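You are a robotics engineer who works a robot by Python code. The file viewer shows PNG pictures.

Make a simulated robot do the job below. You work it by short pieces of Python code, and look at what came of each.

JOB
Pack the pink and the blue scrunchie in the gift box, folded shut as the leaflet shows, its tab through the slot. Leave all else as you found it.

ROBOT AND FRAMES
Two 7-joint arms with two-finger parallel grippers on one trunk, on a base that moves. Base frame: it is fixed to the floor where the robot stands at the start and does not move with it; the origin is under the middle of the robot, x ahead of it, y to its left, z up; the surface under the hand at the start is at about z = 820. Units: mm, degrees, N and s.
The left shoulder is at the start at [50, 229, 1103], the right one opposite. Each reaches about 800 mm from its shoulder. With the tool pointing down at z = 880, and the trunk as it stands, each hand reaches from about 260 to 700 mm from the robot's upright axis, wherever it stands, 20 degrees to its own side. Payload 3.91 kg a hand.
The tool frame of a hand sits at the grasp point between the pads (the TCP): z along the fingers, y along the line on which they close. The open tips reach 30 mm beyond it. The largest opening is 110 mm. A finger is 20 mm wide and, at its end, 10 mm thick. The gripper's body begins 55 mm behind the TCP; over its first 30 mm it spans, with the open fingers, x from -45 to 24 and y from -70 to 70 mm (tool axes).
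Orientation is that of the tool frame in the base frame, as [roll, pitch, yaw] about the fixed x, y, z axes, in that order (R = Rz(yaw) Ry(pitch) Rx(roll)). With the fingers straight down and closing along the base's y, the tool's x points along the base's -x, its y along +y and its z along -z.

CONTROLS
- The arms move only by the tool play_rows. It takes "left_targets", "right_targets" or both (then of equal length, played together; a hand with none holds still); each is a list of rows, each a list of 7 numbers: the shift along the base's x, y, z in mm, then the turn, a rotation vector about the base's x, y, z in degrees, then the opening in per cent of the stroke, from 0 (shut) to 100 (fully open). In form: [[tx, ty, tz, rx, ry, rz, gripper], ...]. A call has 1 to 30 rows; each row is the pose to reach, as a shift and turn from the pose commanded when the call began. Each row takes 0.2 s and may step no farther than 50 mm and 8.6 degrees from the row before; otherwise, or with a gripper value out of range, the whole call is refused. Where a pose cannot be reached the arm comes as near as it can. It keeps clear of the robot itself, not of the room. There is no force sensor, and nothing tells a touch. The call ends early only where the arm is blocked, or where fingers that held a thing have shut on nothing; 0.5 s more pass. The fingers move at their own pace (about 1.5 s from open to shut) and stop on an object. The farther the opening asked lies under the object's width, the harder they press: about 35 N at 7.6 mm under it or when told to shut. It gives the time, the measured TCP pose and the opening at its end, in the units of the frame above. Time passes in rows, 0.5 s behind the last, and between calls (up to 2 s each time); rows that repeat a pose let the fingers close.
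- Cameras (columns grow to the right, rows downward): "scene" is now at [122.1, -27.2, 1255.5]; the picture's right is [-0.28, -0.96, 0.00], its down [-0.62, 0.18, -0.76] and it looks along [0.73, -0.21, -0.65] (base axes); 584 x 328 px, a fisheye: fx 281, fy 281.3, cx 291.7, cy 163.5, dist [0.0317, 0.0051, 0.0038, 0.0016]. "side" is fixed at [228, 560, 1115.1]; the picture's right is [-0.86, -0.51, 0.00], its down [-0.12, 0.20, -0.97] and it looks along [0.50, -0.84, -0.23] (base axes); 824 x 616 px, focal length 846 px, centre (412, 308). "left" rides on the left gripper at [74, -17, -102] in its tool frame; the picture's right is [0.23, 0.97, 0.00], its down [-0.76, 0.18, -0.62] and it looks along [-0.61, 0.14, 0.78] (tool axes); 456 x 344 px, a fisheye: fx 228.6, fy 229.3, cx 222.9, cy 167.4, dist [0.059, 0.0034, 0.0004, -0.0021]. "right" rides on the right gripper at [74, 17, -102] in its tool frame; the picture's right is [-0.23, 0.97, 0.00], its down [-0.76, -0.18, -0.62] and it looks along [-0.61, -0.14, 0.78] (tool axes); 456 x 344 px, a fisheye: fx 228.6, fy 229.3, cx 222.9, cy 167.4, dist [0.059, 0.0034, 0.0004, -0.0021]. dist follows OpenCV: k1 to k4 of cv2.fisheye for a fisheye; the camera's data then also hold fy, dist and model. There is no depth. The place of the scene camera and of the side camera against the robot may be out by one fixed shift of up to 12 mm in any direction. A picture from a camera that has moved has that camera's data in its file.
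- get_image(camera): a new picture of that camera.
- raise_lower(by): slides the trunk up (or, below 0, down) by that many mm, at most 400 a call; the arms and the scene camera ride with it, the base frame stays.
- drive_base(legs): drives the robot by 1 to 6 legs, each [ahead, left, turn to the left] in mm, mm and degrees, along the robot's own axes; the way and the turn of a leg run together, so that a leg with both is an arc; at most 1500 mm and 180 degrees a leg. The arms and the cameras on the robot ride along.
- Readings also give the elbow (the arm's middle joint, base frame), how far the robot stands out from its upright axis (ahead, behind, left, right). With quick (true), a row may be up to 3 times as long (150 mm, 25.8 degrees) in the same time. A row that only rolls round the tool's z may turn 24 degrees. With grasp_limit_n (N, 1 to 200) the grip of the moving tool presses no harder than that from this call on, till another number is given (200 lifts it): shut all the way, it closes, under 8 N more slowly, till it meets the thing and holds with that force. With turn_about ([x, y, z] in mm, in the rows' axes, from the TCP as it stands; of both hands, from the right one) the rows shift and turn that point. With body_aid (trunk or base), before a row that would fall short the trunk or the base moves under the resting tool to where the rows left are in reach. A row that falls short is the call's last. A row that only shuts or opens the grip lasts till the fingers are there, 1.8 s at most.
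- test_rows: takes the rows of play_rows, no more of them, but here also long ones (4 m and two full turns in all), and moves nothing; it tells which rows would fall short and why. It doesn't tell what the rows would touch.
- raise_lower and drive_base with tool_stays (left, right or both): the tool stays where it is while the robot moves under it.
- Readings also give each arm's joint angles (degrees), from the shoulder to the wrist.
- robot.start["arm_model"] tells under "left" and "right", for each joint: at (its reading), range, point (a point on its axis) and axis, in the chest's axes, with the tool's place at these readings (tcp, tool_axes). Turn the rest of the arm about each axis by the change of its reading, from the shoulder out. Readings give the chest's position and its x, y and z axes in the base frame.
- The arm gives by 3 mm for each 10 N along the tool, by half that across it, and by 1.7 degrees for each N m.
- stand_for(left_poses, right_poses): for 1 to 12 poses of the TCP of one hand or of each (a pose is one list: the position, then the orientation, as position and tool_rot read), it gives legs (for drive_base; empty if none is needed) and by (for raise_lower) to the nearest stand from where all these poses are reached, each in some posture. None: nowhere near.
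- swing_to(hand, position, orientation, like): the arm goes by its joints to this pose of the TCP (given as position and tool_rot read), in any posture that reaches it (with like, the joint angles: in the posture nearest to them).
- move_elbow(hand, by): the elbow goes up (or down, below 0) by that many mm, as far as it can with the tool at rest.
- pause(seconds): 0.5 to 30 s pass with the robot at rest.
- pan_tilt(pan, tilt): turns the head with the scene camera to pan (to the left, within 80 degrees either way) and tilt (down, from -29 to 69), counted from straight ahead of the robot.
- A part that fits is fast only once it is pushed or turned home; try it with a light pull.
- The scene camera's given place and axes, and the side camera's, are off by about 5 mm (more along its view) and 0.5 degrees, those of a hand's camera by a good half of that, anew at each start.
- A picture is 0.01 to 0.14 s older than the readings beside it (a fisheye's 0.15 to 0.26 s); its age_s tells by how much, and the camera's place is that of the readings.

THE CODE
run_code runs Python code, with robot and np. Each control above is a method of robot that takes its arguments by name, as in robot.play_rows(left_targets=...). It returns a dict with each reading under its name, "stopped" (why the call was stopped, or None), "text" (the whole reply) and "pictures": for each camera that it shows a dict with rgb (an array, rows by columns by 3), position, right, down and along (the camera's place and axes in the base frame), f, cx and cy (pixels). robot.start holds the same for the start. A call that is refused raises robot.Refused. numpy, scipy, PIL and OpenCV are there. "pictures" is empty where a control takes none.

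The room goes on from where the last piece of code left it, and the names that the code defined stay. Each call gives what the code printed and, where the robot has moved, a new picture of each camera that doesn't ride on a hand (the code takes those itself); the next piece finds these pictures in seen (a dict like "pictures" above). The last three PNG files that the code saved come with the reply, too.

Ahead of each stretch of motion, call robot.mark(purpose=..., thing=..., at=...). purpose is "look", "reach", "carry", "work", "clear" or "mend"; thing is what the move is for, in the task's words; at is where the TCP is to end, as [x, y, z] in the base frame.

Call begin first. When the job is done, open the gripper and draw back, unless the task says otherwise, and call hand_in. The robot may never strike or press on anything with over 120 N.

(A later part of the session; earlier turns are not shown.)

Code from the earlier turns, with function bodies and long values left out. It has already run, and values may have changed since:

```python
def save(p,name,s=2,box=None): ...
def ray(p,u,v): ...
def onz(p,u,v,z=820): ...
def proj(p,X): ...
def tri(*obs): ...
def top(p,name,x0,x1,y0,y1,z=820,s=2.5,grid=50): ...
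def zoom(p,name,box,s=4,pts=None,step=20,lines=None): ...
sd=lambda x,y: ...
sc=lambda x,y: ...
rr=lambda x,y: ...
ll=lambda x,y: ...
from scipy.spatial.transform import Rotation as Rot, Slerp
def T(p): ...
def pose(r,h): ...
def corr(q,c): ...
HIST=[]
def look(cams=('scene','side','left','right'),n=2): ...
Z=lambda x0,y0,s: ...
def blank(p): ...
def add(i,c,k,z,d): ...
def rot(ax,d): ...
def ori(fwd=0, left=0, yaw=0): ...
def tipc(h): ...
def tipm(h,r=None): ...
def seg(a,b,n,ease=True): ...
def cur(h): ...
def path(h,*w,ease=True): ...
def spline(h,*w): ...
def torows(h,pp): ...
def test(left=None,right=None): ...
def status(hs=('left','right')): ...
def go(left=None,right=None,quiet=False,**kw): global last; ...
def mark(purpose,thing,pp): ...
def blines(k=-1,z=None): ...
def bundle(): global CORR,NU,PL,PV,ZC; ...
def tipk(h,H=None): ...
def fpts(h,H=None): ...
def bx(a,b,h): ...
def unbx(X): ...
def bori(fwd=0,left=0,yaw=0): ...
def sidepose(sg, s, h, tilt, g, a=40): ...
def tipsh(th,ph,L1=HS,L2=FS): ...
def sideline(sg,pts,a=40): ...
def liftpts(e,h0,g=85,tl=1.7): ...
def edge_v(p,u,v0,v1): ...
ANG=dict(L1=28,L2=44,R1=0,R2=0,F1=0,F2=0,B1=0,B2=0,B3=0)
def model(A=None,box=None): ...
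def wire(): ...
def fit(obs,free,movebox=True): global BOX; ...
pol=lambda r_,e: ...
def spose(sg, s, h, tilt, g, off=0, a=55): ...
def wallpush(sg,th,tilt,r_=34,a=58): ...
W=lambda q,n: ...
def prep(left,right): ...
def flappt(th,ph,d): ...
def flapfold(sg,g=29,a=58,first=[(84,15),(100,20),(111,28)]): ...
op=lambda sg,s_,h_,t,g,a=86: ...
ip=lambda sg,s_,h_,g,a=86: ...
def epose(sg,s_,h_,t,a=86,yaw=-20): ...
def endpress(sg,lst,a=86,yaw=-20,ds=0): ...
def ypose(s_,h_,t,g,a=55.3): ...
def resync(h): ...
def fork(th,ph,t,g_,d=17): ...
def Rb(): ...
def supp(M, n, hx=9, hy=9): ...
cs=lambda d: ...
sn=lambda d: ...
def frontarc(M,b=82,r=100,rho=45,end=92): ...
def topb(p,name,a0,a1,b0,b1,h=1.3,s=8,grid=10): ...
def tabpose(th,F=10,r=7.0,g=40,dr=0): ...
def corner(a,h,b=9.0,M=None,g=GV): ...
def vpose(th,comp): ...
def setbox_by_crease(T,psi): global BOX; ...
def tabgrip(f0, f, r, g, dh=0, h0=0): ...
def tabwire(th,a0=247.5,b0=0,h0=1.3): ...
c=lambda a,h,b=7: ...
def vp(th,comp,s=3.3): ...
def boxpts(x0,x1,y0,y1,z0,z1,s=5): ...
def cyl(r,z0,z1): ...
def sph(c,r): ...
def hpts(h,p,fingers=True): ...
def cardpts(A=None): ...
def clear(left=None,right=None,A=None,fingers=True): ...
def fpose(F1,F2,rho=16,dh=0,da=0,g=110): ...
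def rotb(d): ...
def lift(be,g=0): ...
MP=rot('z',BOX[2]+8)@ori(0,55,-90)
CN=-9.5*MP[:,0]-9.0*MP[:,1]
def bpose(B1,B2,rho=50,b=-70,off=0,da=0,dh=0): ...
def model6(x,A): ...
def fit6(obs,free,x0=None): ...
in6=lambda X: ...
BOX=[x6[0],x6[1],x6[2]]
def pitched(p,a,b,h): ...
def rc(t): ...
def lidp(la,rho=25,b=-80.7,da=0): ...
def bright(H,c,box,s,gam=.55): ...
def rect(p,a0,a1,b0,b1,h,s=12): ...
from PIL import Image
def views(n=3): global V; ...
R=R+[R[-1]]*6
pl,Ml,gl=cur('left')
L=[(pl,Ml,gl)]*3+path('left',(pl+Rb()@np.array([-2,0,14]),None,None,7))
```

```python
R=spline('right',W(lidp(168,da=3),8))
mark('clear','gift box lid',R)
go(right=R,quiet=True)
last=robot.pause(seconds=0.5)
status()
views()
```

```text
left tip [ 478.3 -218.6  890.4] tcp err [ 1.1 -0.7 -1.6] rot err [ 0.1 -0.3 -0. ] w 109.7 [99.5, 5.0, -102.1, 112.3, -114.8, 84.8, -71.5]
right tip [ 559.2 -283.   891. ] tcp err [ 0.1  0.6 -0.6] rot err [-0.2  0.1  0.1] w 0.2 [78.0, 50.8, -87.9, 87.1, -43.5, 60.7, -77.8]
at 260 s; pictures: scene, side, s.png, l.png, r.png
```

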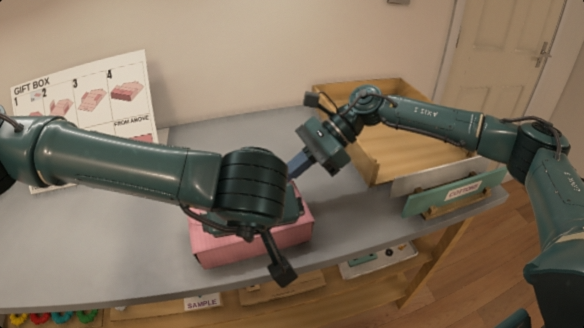

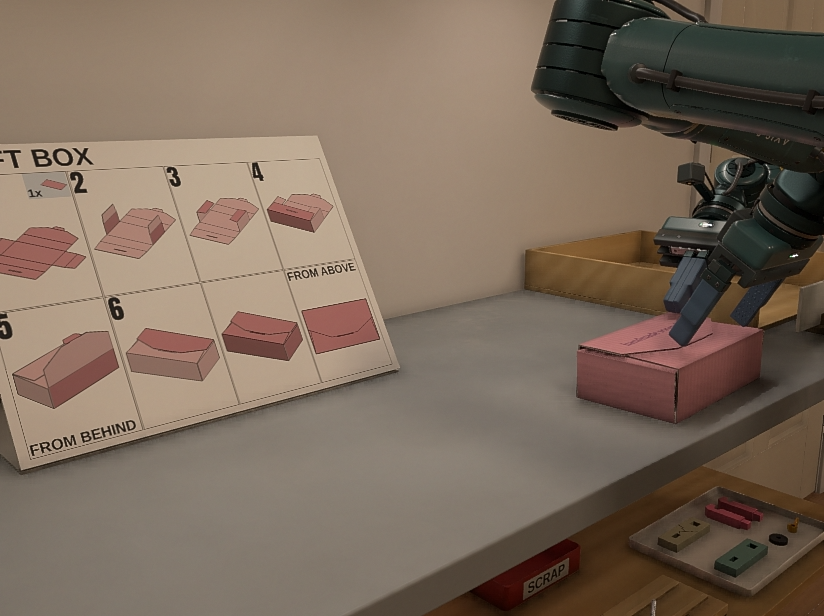

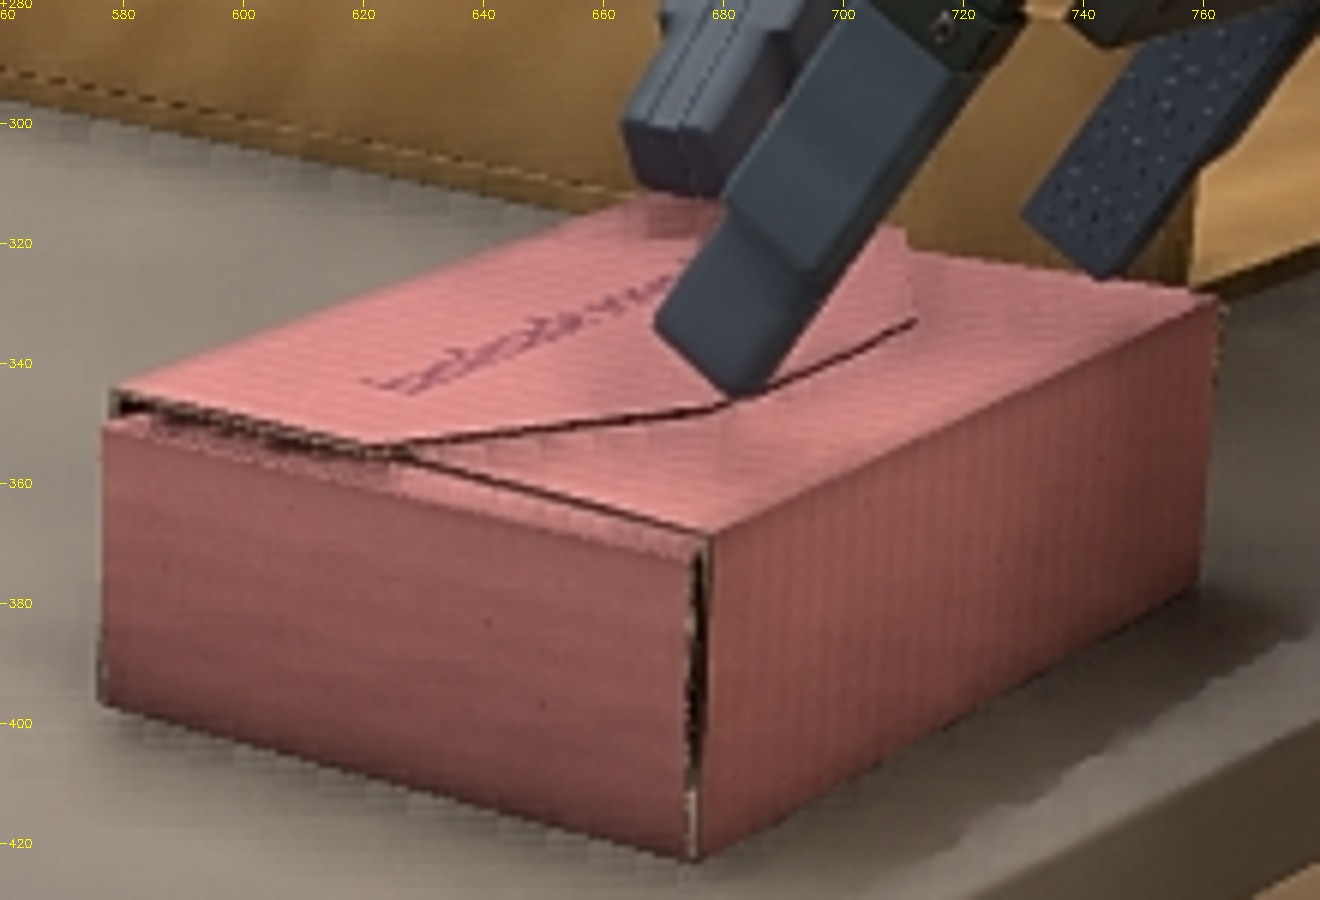

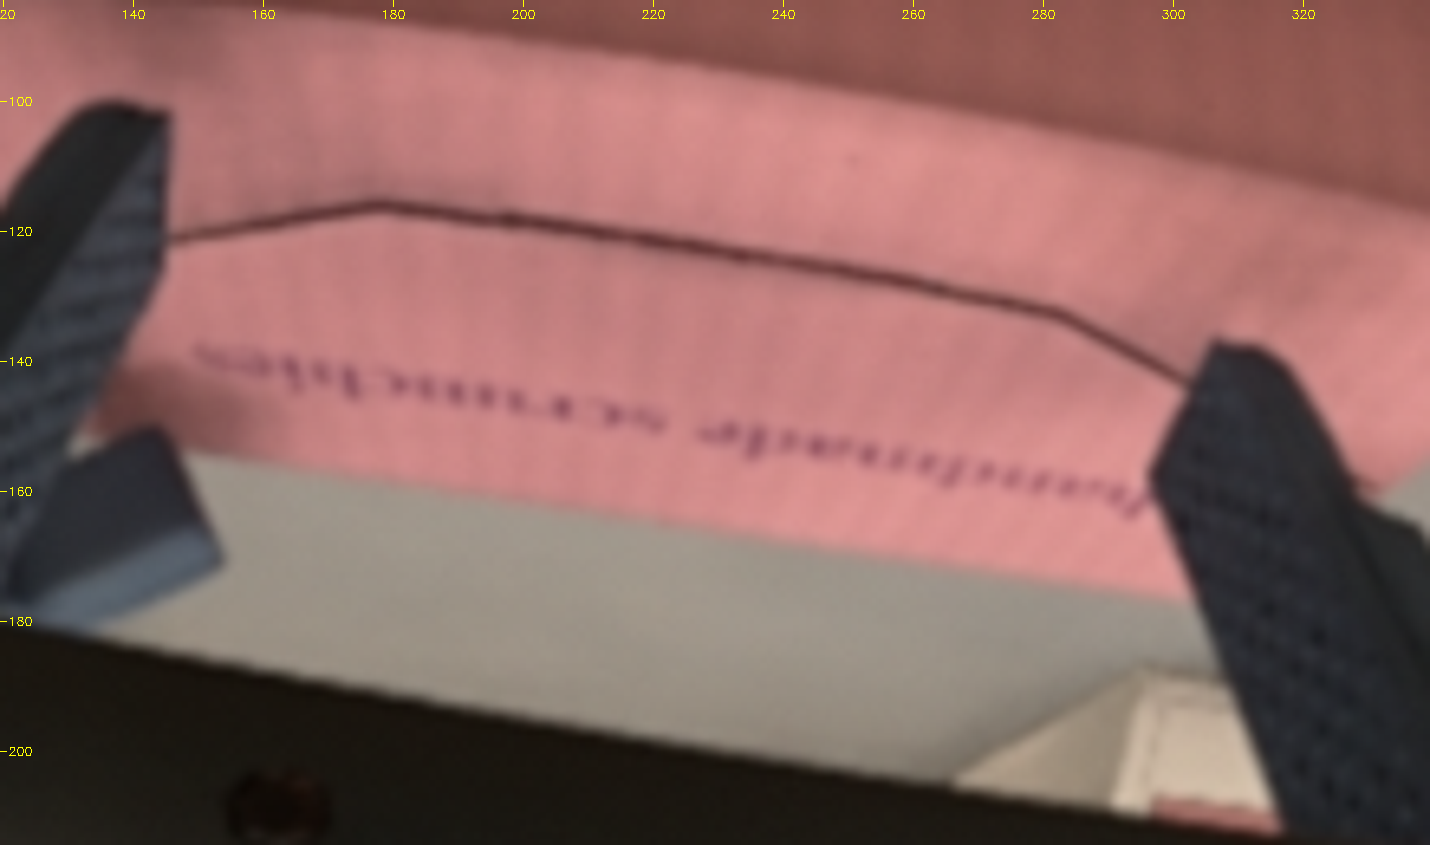

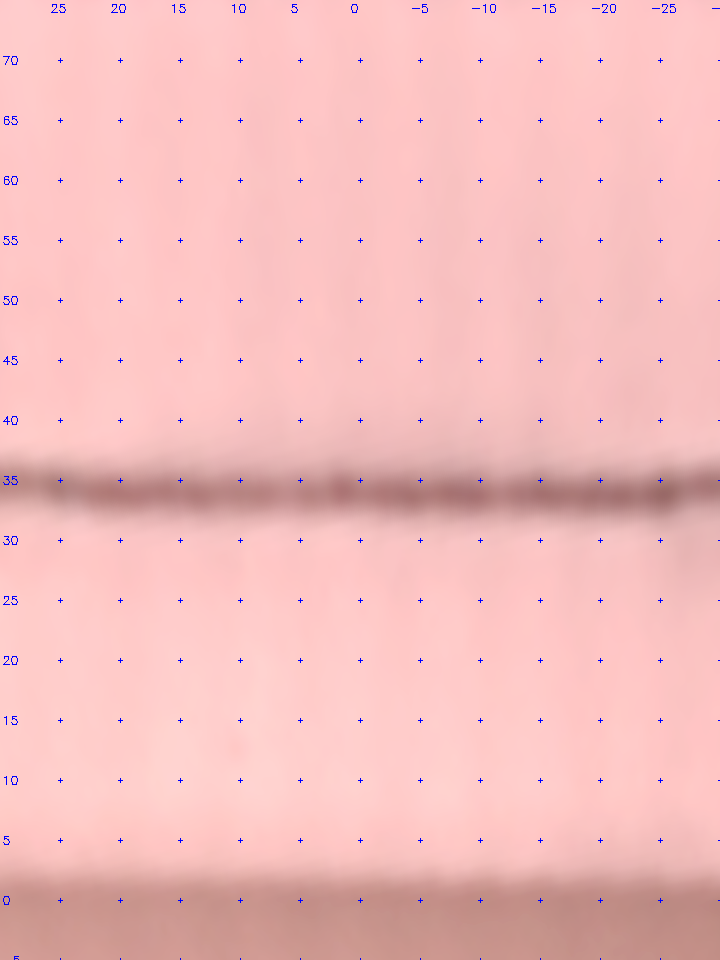

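```python
ANG.update({'B1':89,'B2':91,'B3':90})
V=look(n=4)
zoom(V['side'],'s.png',(560,280,780,430),6,lines=wire())
zoom(V['left'],'l.png',(0,0,456,344),3,lines=wire())
zoom(V['right'],'r.png',(60,0,360,260),4,lines=wire())
```

```text
at 260 s; pictures: s.png, l.png, r.png
```

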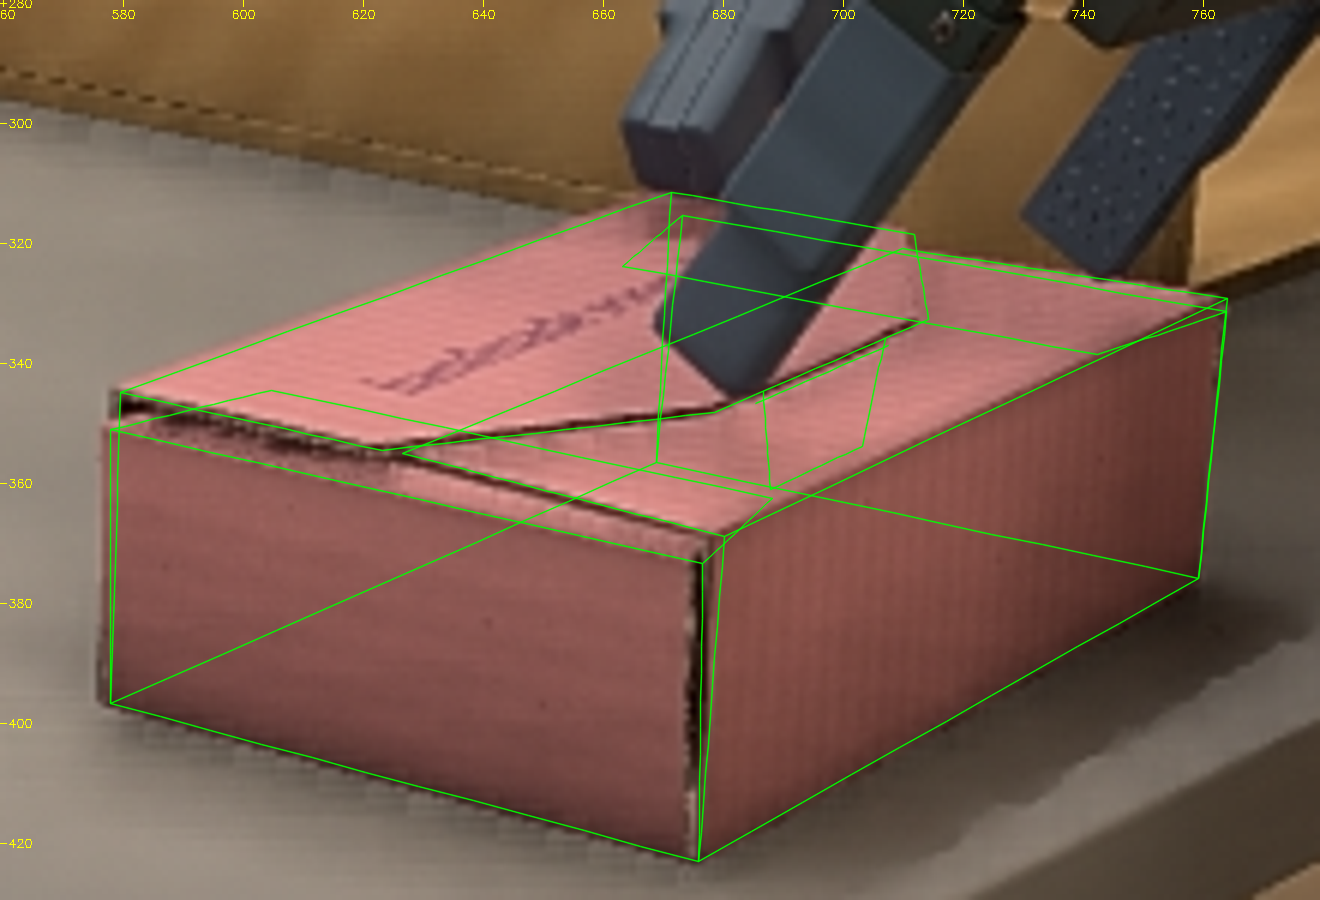

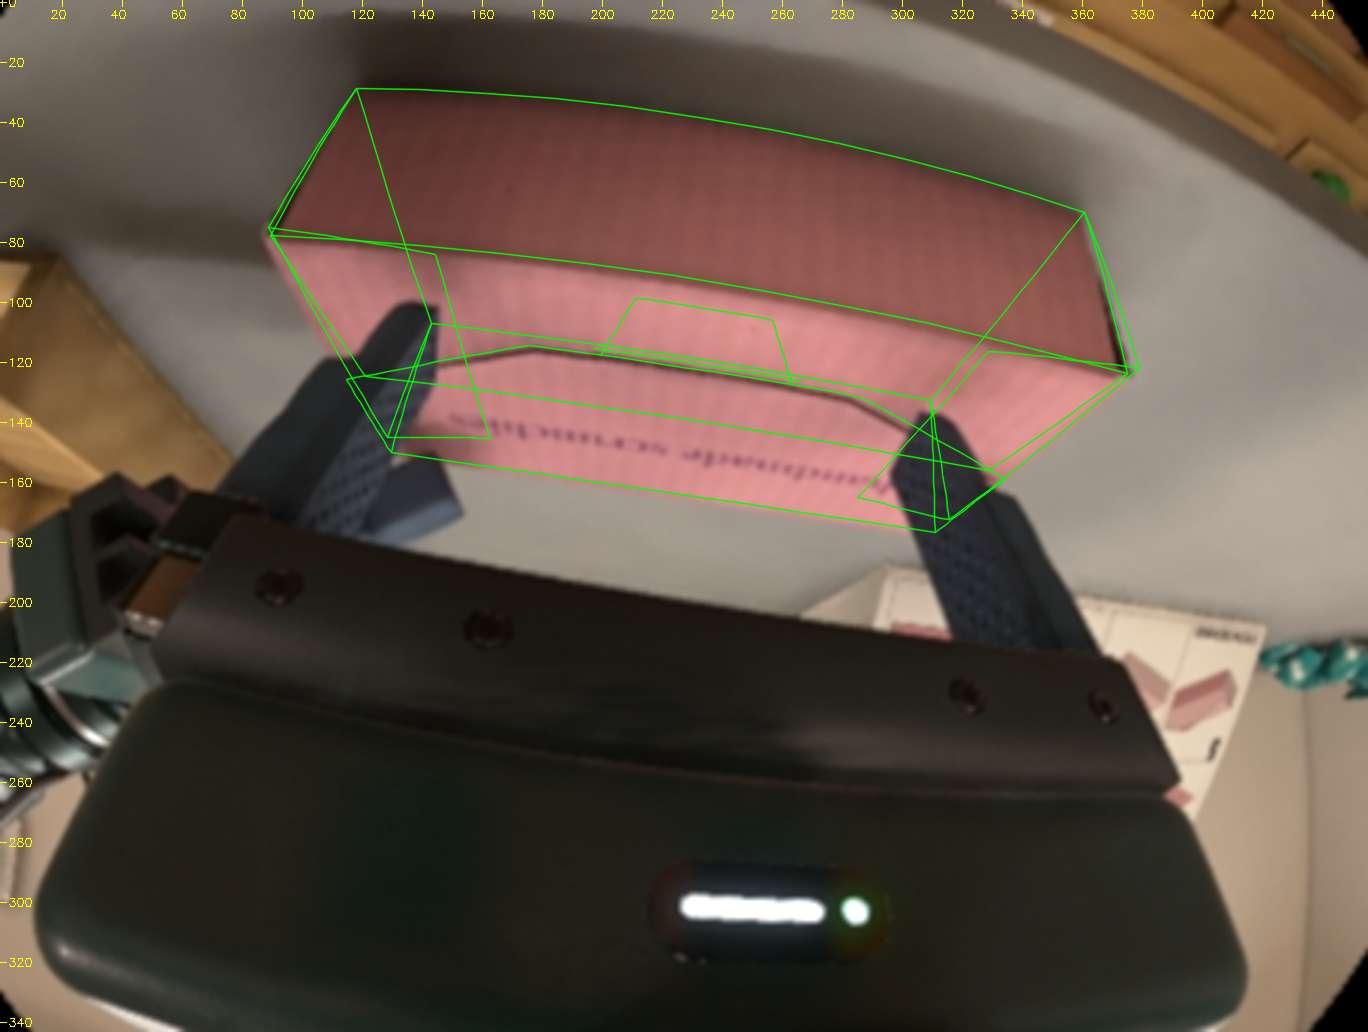

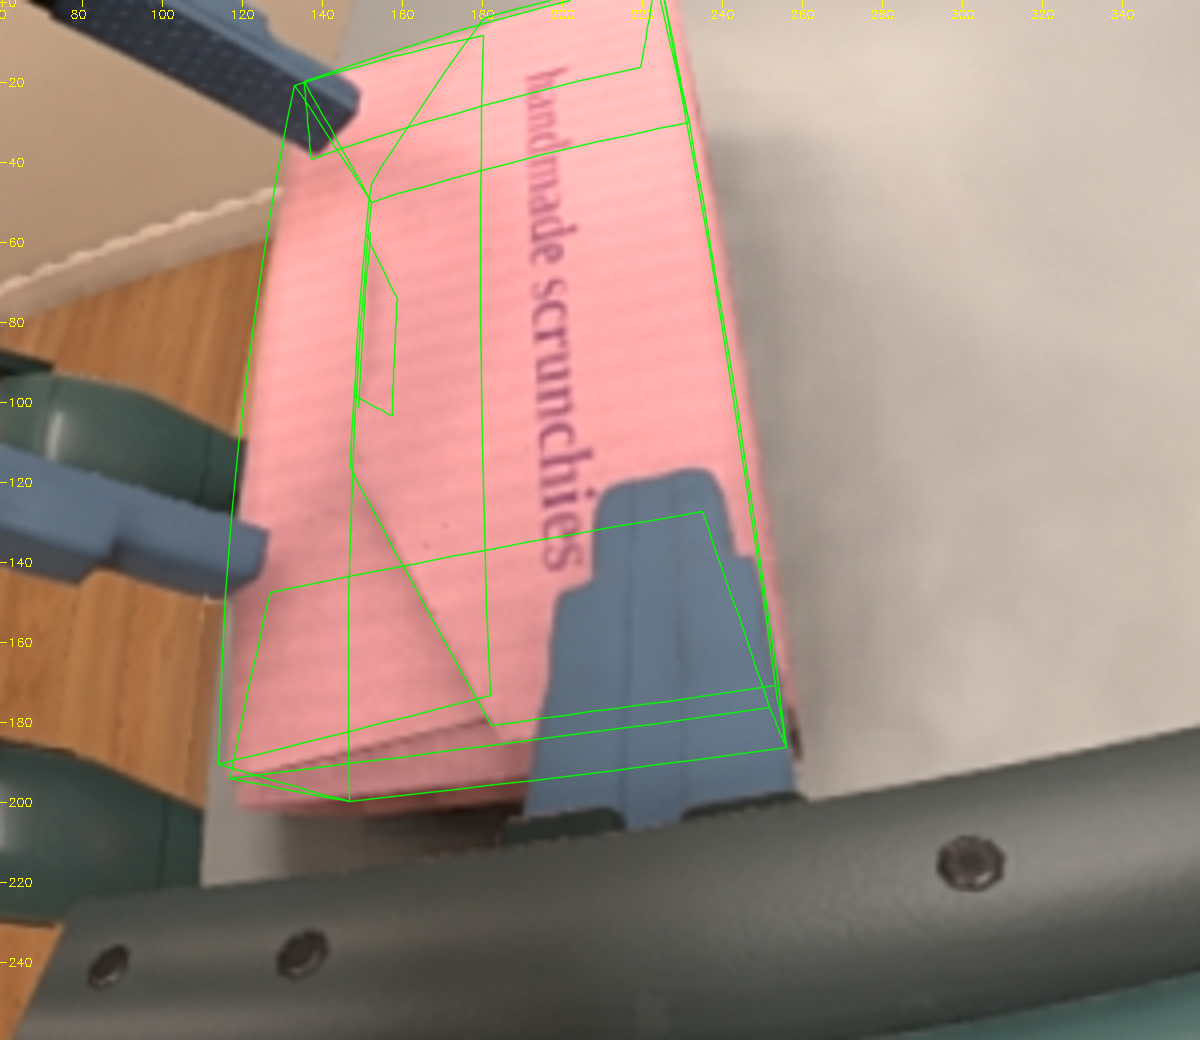

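```python
m=model(); print({k:unbx(v).round(1).tolist() for k,v in m.items()})
print(Rb().T@MP, Rb().T@CN)
Image.fromarray(topb(V['right'],None,-10,125,-120,-70,h=54.5,s=8,grid=5)).save('r.png')
Image.fromarray(rect(V['side'],-10,125,70,125,54.5,s=8)).save('s.png')
Image.fromarray(np.hstack([bright(HIST[-1],'left',(75,20,145,130),9),bright(HIST[-1],'left',(320,60,390,170),9)])).save('l.png')
```

```text
{'B_fl': [-0.0, 101.3, 0.7], 'B_bl': [110.6, 101.3, 0.7], 'Lw_f': [0.6, 106.7, 52.1], 'Lw_b': [110.0, 106.7, 52.1], 'Lf_f': [8.3, 66.7, 52.4], 'Lf_b': [102.3, 66.7, 52.4], 'Fw_l': [-0.1, 101.3, 55.5], 'F_l': [60.3, 95.3, 55.6], 's_l': [31.3, 26.2, 55.6], 'Bw_l': [111.6, 101.3, 57.3], 'Lid_l': [60.8, 101.3, 57.3], 'Le_l': [31.1, 42.0, 57.3], 'T0_l': [31.1, 24.0, 57.3], 'T1_l': [31.1, 18.0, 38.3], 'B_fr': [0.0, -101.3, 0.7], 'B_br': [110.6, -101.3, 0.7], 'Rw_f': [0.6, -103.7, 52.3], 'Rw_b': [110.0, -103.7, 52.3], 'Rf_f': [8.3, -63.8, 50.5], 'Rf_b': [102.3, -63.8, 50.5], 'Fw_r': [-0.1, -101.3, 55.5], 'F_r': [60.3, -95.3, 55.6], 's_r': [31.3, -26.2, 55.6], 'Bw_r': [111.6, -101.3, 57.3], 'Lid_r': [60.8, -101.3, 57.3], 'Le_r': [31.1, -42.0, 57.3], 'T0_r': [31.1, -24.0, 57.3], 'T1_r': [31.1, -18.0, 38.3]}
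[[-0.02213799  0.99925488 -0.03161633]
 [ 0.57314905  0.03859641  0.81854168]
 [ 0.81915204  0.         -0.57357644]] [-8.78298303 -5.79228367 -7.78194442]
at 260 s; pictures: r.png, s.png, l.png
```

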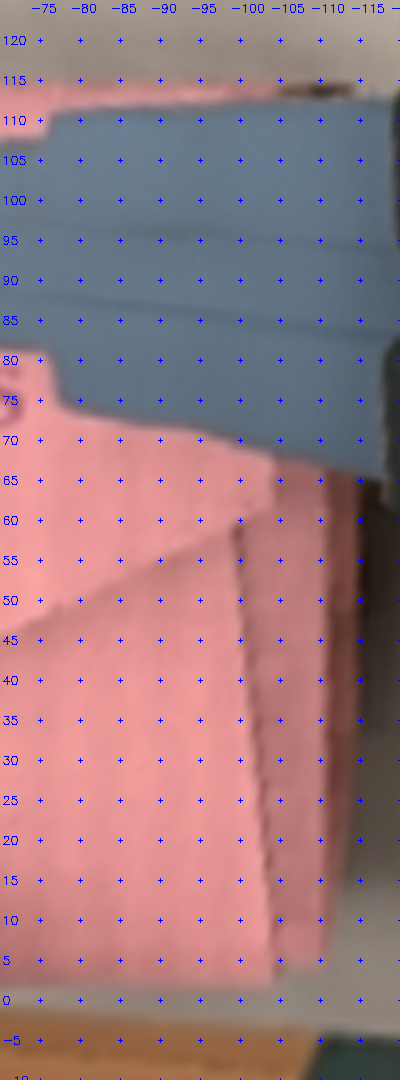

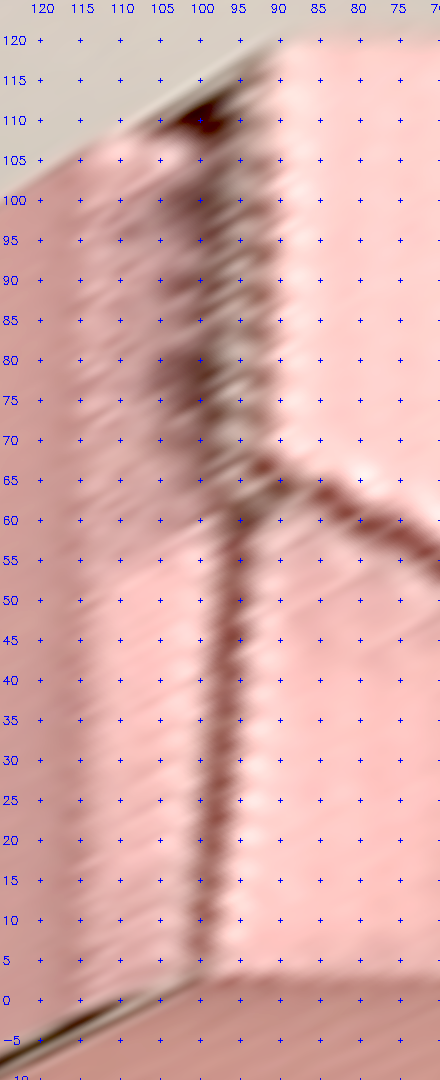

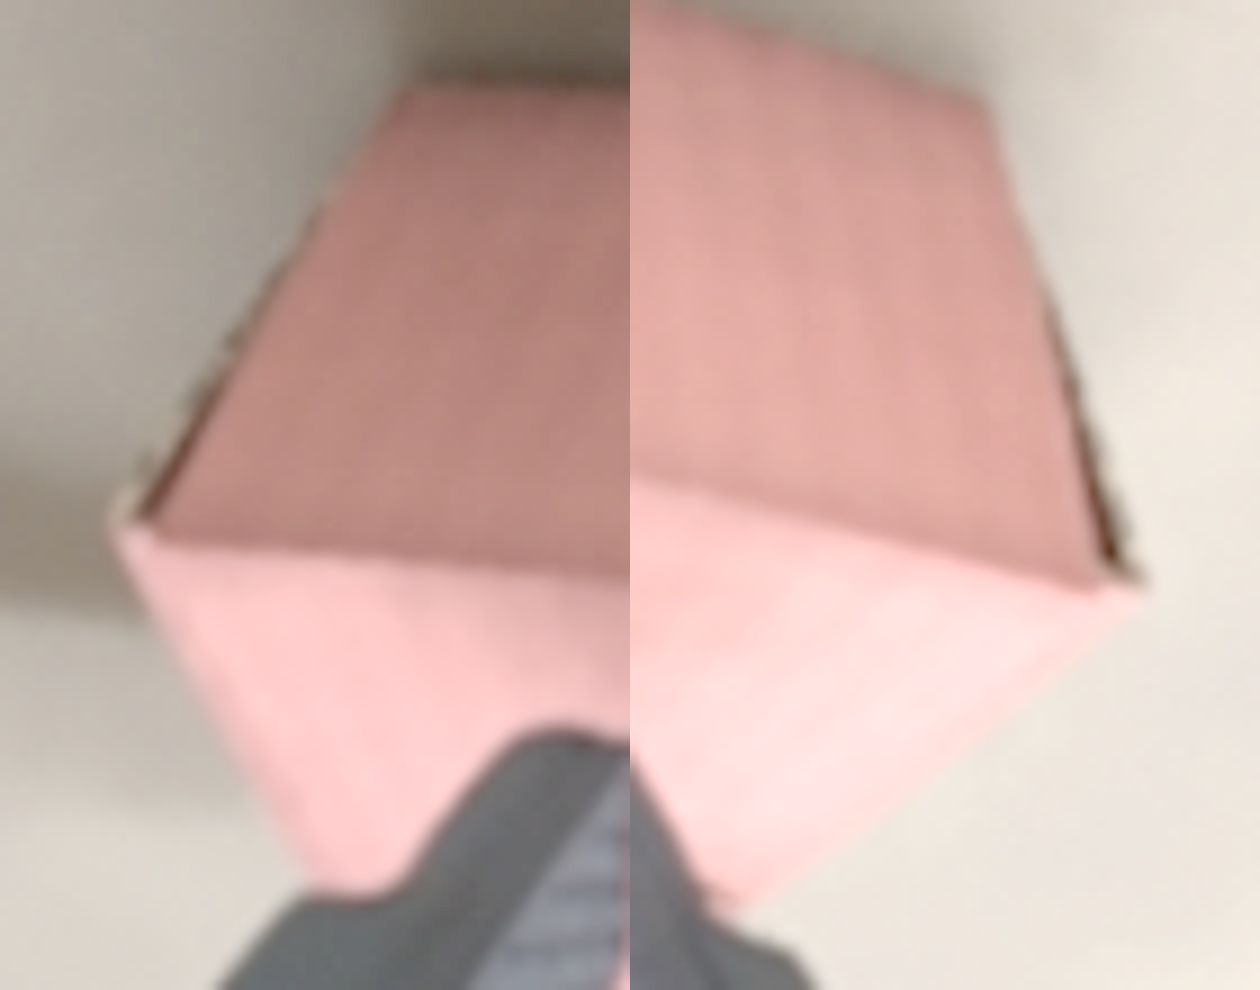

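```python
BOX=list(bx(1.5,-1.2,0)[:2])+[BOX[2]]
MR=rot('z',BOX[2])@rot('x',-17)@rot('z',-BOX[2]-2.2)@MP
ML=bori(15,-35,0)
def corner(M,d):
    C=np.array([[x,y,-.3] for x in(-9.4,9.4) for y in(-9.4,9.4)])@M.T
    s=C@(Rb()@np.array(d,float)); k=s>s.max()-0.5
    print((C@Rb()).round(1),k); return C[k].mean(0)
cR=corner(MR,[0,1,0]); cL=corner(ML,[0,-1,0])
def pR(b,h=44,a=55.3): return (bx(a,-b,h)-cR,MR,0)
def pL(b,h=44,a=55.3): return (bx(a,b,h)-cL,ML,0)
p0,M0,_=cur('left')
Mh=Rot.from_rotvec(Rot.from_matrix(ML@M0.T).as_rotvec()*.4).as_matrix()@M0
L=spline('left',(bx(32,62,92),Mh,40,5),W(pL(119,h=74),5),W(pL(113),4))
p0r,M0r,_=cur('right')
Mhr=Rot.from_rotvec(Rot.from_matrix(MR@M0r.T).as_rotvec()*.4).as_matrix()@M0r
R=spline('right',(bx(80,-100,80),Mhr,0,5),W(pR(119,h=72),5),W(pR(113),4))
print(test(left=L,right=R))
clear(left=L,right=R)
for r in R[-4:]:
    P=hpts('right',r); k=P[:,1]<-470
    print(P[k][:,2].min() if k.any() else None)
```

```text
[[-9.4 -7.6 -5.6]
 [ 9.4 -7.6 -5.6]
 [-9.4  7.2  6. ]
 [ 9.4  7.2  6. ]] [False False  True  True]
[[ 9.  -6.1  7.6]
 [ 9.   9.3 -3.2]
 [-9.2 -8.9  3.6]
 [-9.2  6.5 -7.1]] [False False  True False]
every row is in reach
{'stopped': None, 'text': 'every row is in reach', 'every row is in reach': '', 'pictures': {}}
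0 hands 64 left: card 11 table 66 right: card 7 table 65
1 hands 68 left: card 13 table 69 right: card 10 table 67
2 hands 84 left: card 18 table 74 right: card 12 table 70
3 hands 108 left: card 23 table 79 right: card 15 table 72
4 hands 133 left: card 25 table 81 right: card 16 table 73
5 hands 157 left: card 24 table 79 right: card 19 table 72
6 hands 184 left: card 25 table 77 right: card 22 table 70
7 hands 210 left: card 26 table 73 right: card 24 table 67
8 hands 230 left: card 26 table 68 right: card 25 table 64
9 hands 237 left: card 25 table 63 right: card 23 table 60
10 hands 236 left: card 18 table 55 right: card 18 table 53
11 hands 231 left: card 10 table 45 right: card 12 table 44
12 hands 227 left: card 8 table 37 right: card 10 table 36
13 hands 225 left: card 7 table 33 right: card 9 table 32
995.8937737637723
991.2511699256113
982.8978282831542
979.2858232976799
at 260 s; pictures: scene, side
```

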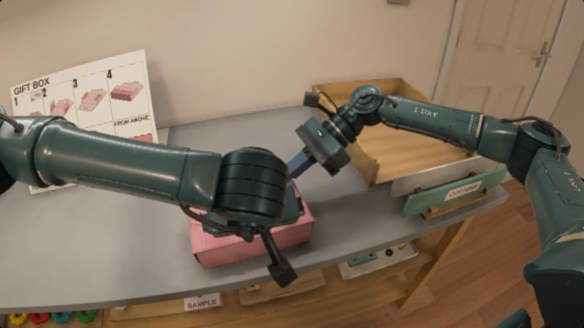

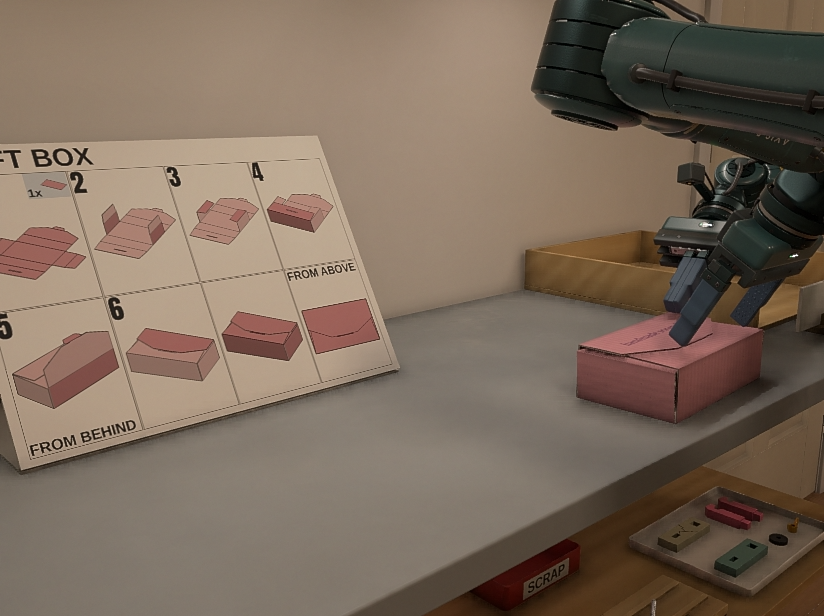

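```python
mark('reach','gift box end walls',R)
ok=go(left=L,right=R)
if ok:
    L2=spline('left',W(pL(104),4)); R2=spline('right',W(pR(104),4))
    mark('work','gift box end walls, pressed square',R2)
    go(left=L2,right=R2)
def views2():
    global V
    V=look(n=4)
    zoom(V['side'],'s.png',(560,280,780,430),6)
    zoom(V['scene'],'c.png',(160,150,360,290),6)
    Image.fromarray(np.hstack([topb(V['left'],None,-10,125,70,125,h=54.5,s=8,grid=5),topb(V['right'],None,-10,125,-125,-70,h=54.5,s=8,grid=5)])).save('r.png')
views2()
```

```text
left tip [514.9 -91.7 859.1] tcp err [ 0.2 -1.3 -1.6] rot err [ 0.3 -0.1  0.1] w 0.1 [83.7, 51.9, -96.5, 120.0, -106.1, 45.0, -99.4]
right tip [ 521.1 -330.9  856.7] tcp err [-1.4  2.  -1.6] rot err [-0.2 -0.1  0.1] w 0.2 [85.0, 58.7, -96.6, 100.3, -60.4, 58.9, -64.3]
left tip [ 516.  -100.9  859.6] tcp err [ 0.7 -1.5 -1.1] rot err [ 0.4 -0.1  0.1] w 0.1 [83.6, 50.3, -96.3, 119.6, -107.1, 45.6, -97.8]
right tip [ 521.5 -323.9  858. ] tcp err [-0.4  0.  -0.3] rot err [-0.3 -0.   0.1] w 0.2 [85.1, 57.6, -96.6, 100.6, -61.0, 58.4, -62.8]
at 265 s; pictures: scene, side, s.png, c.png, r.png
```

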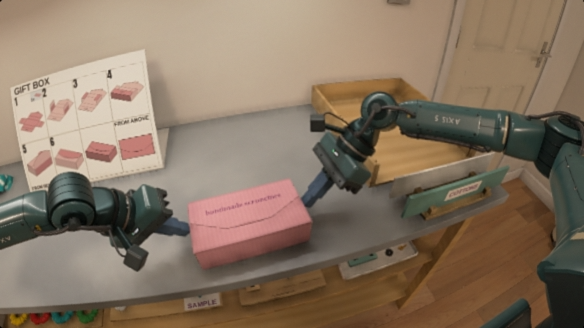

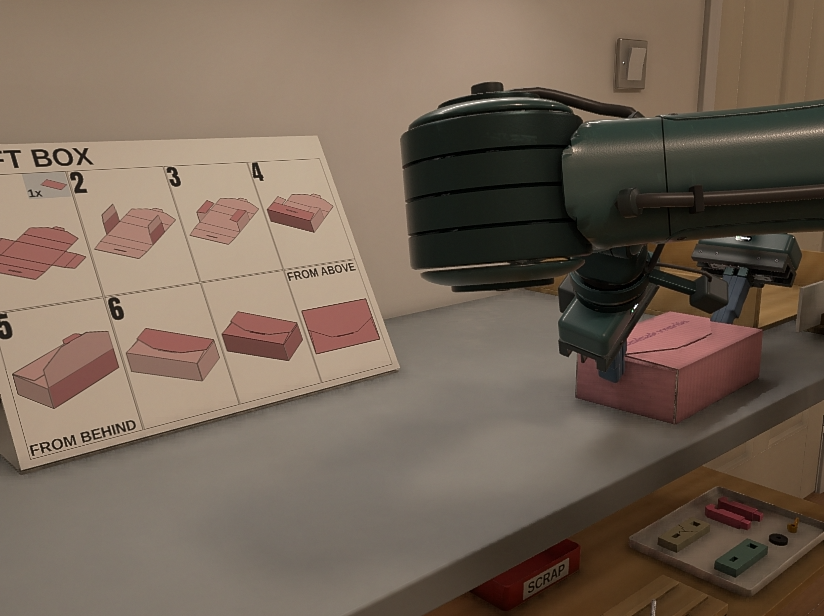

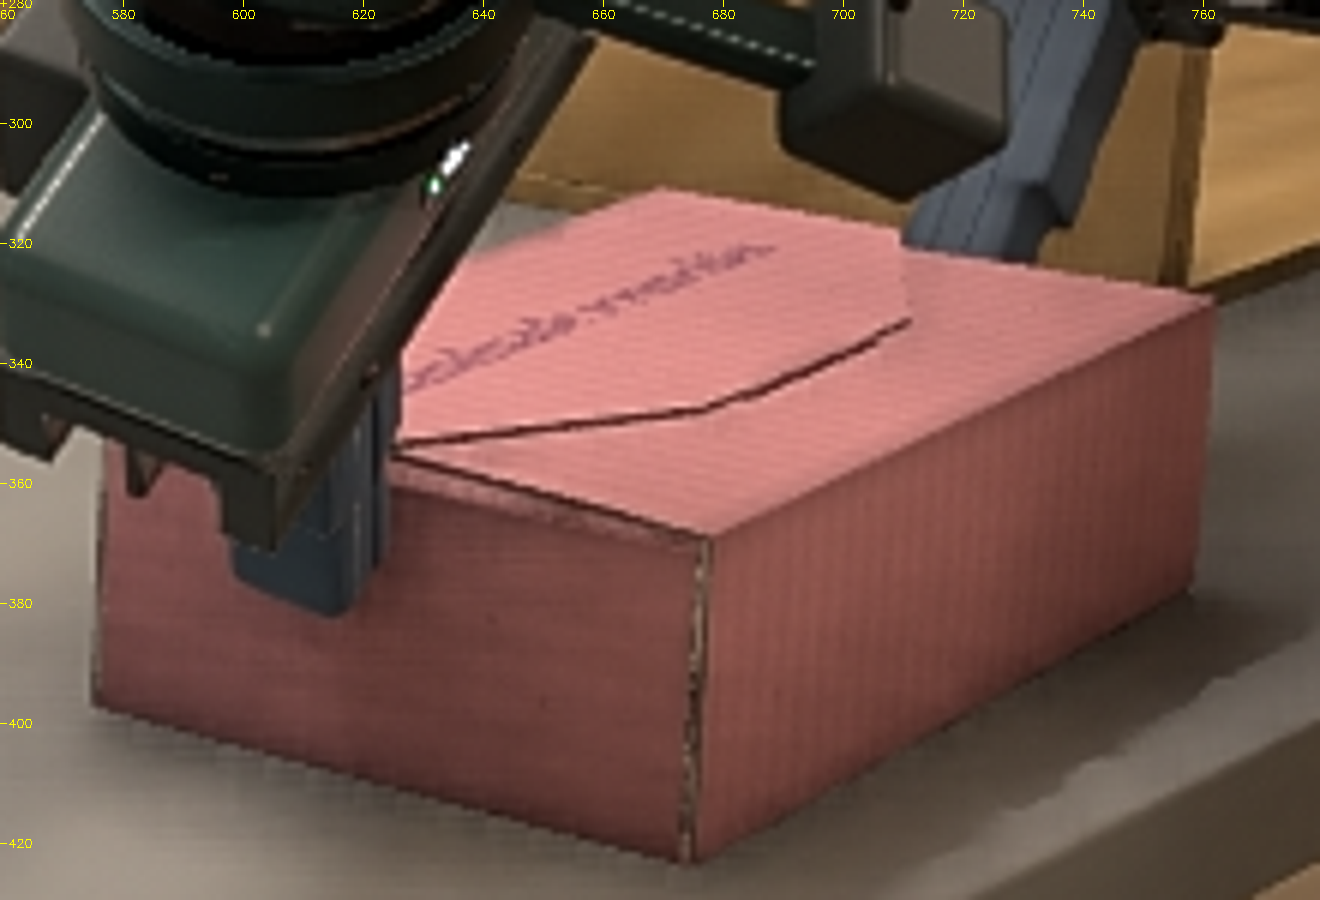

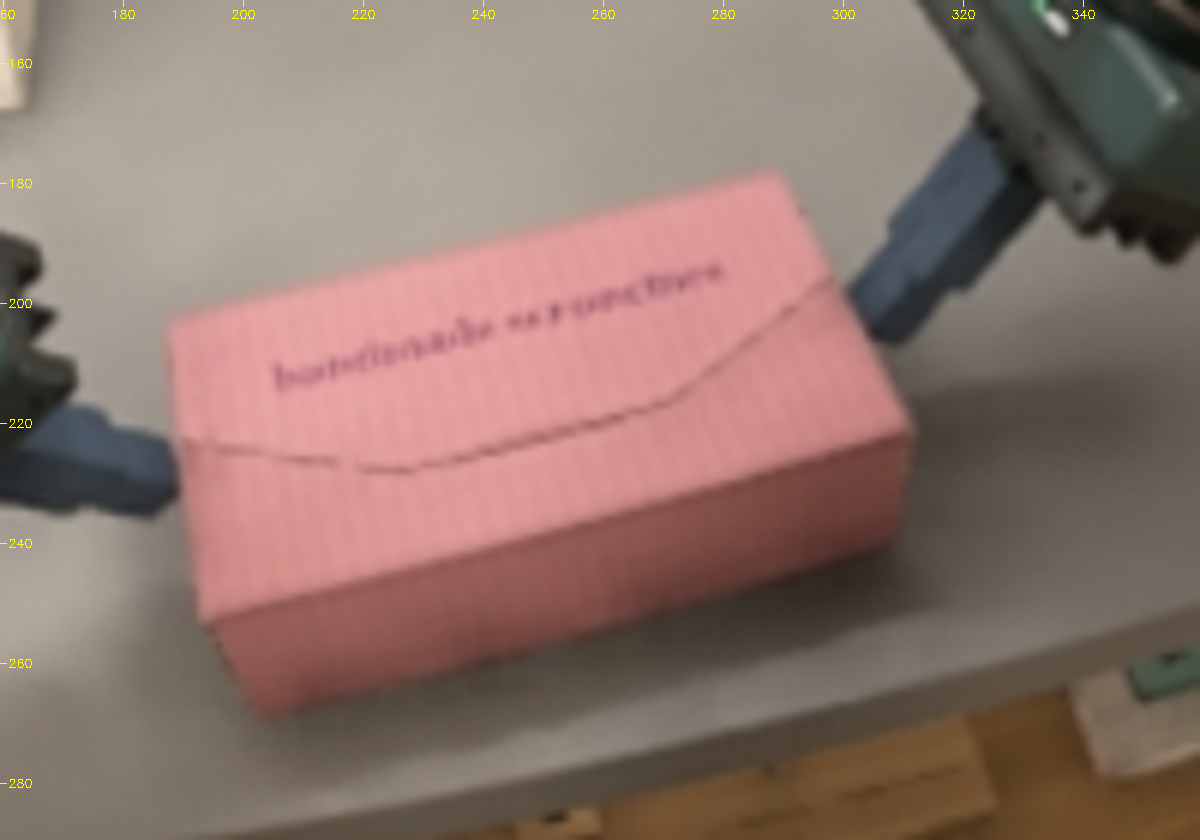

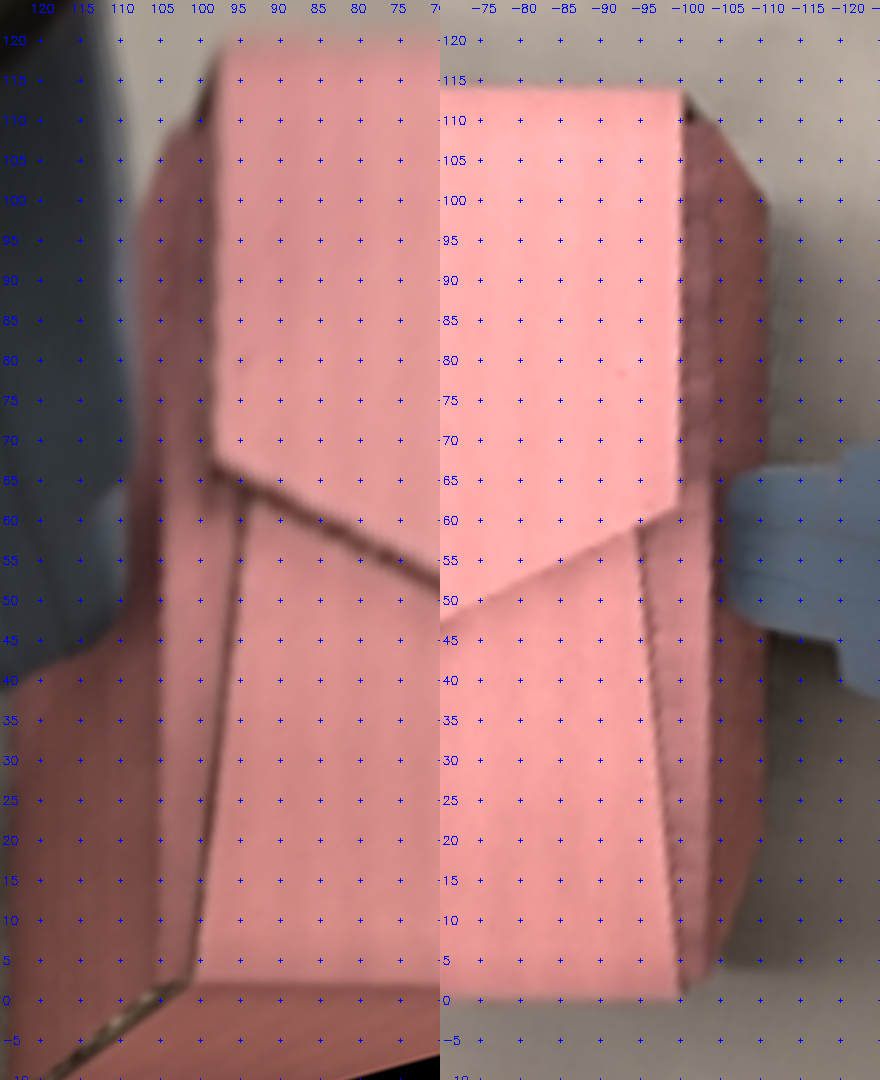

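```python
L2=spline('left',W(pL(100.5),3)); R2=spline('right',W(pR(100.5),3))
mark('work','gift box end walls, pressed square',R2)
go(left=L2,right=R2)
views2()
import shutil; shutil.copy('r.png','r0.png')
L3=spline('left',W(pL(116,h=50),4)); R3=spline('right',W(pR(116,h=50),4))
mark('clear','gift box',R3)
go(left=L3,right=R3)
views2()
Image.fromarray(np.hstack([np.array(Image.open('r0.png')),np.array(Image.open('r.png'))])).save('r.png')
```

```text
left tip [ 515.9 -105.1  859.8] tcp err [ 0.3 -2.1 -0.9] rot err [ 0.2 -0.1  0. ] w 0.1 [83.5, 49.5, -96.2, 119.5, -107.6, 45.7, -97.0]
right tip [ 521.9 -318.9  856.9] tcp err [ 0.3  1.4 -1.4] rot err [-0.1 -0.1  0.1] w 0.2 [85.0, 57.2, -96.6, 100.7, -61.2, 58.0, -62.4]
left tip [514.7 -89.1 864.9] tcp err [ 0.3 -1.6 -1.8] rot err [ 0.2 -0.1  0. ] w 0.1 [85.2, 52.5, -97.1, 120.5, -104.8, 45.1, -99.7]
right tip [ 521.6 -334.9  862.5] tcp err [-1.1  0.9 -1.8] rot err [-0.1 -0.   0. ] w 0.2 [85.2, 59.3, -95.9, 100.2, -60.1, 60.1, -64.3]
at 267 s; pictures: scene, side, s.png, c.png, r.png
```

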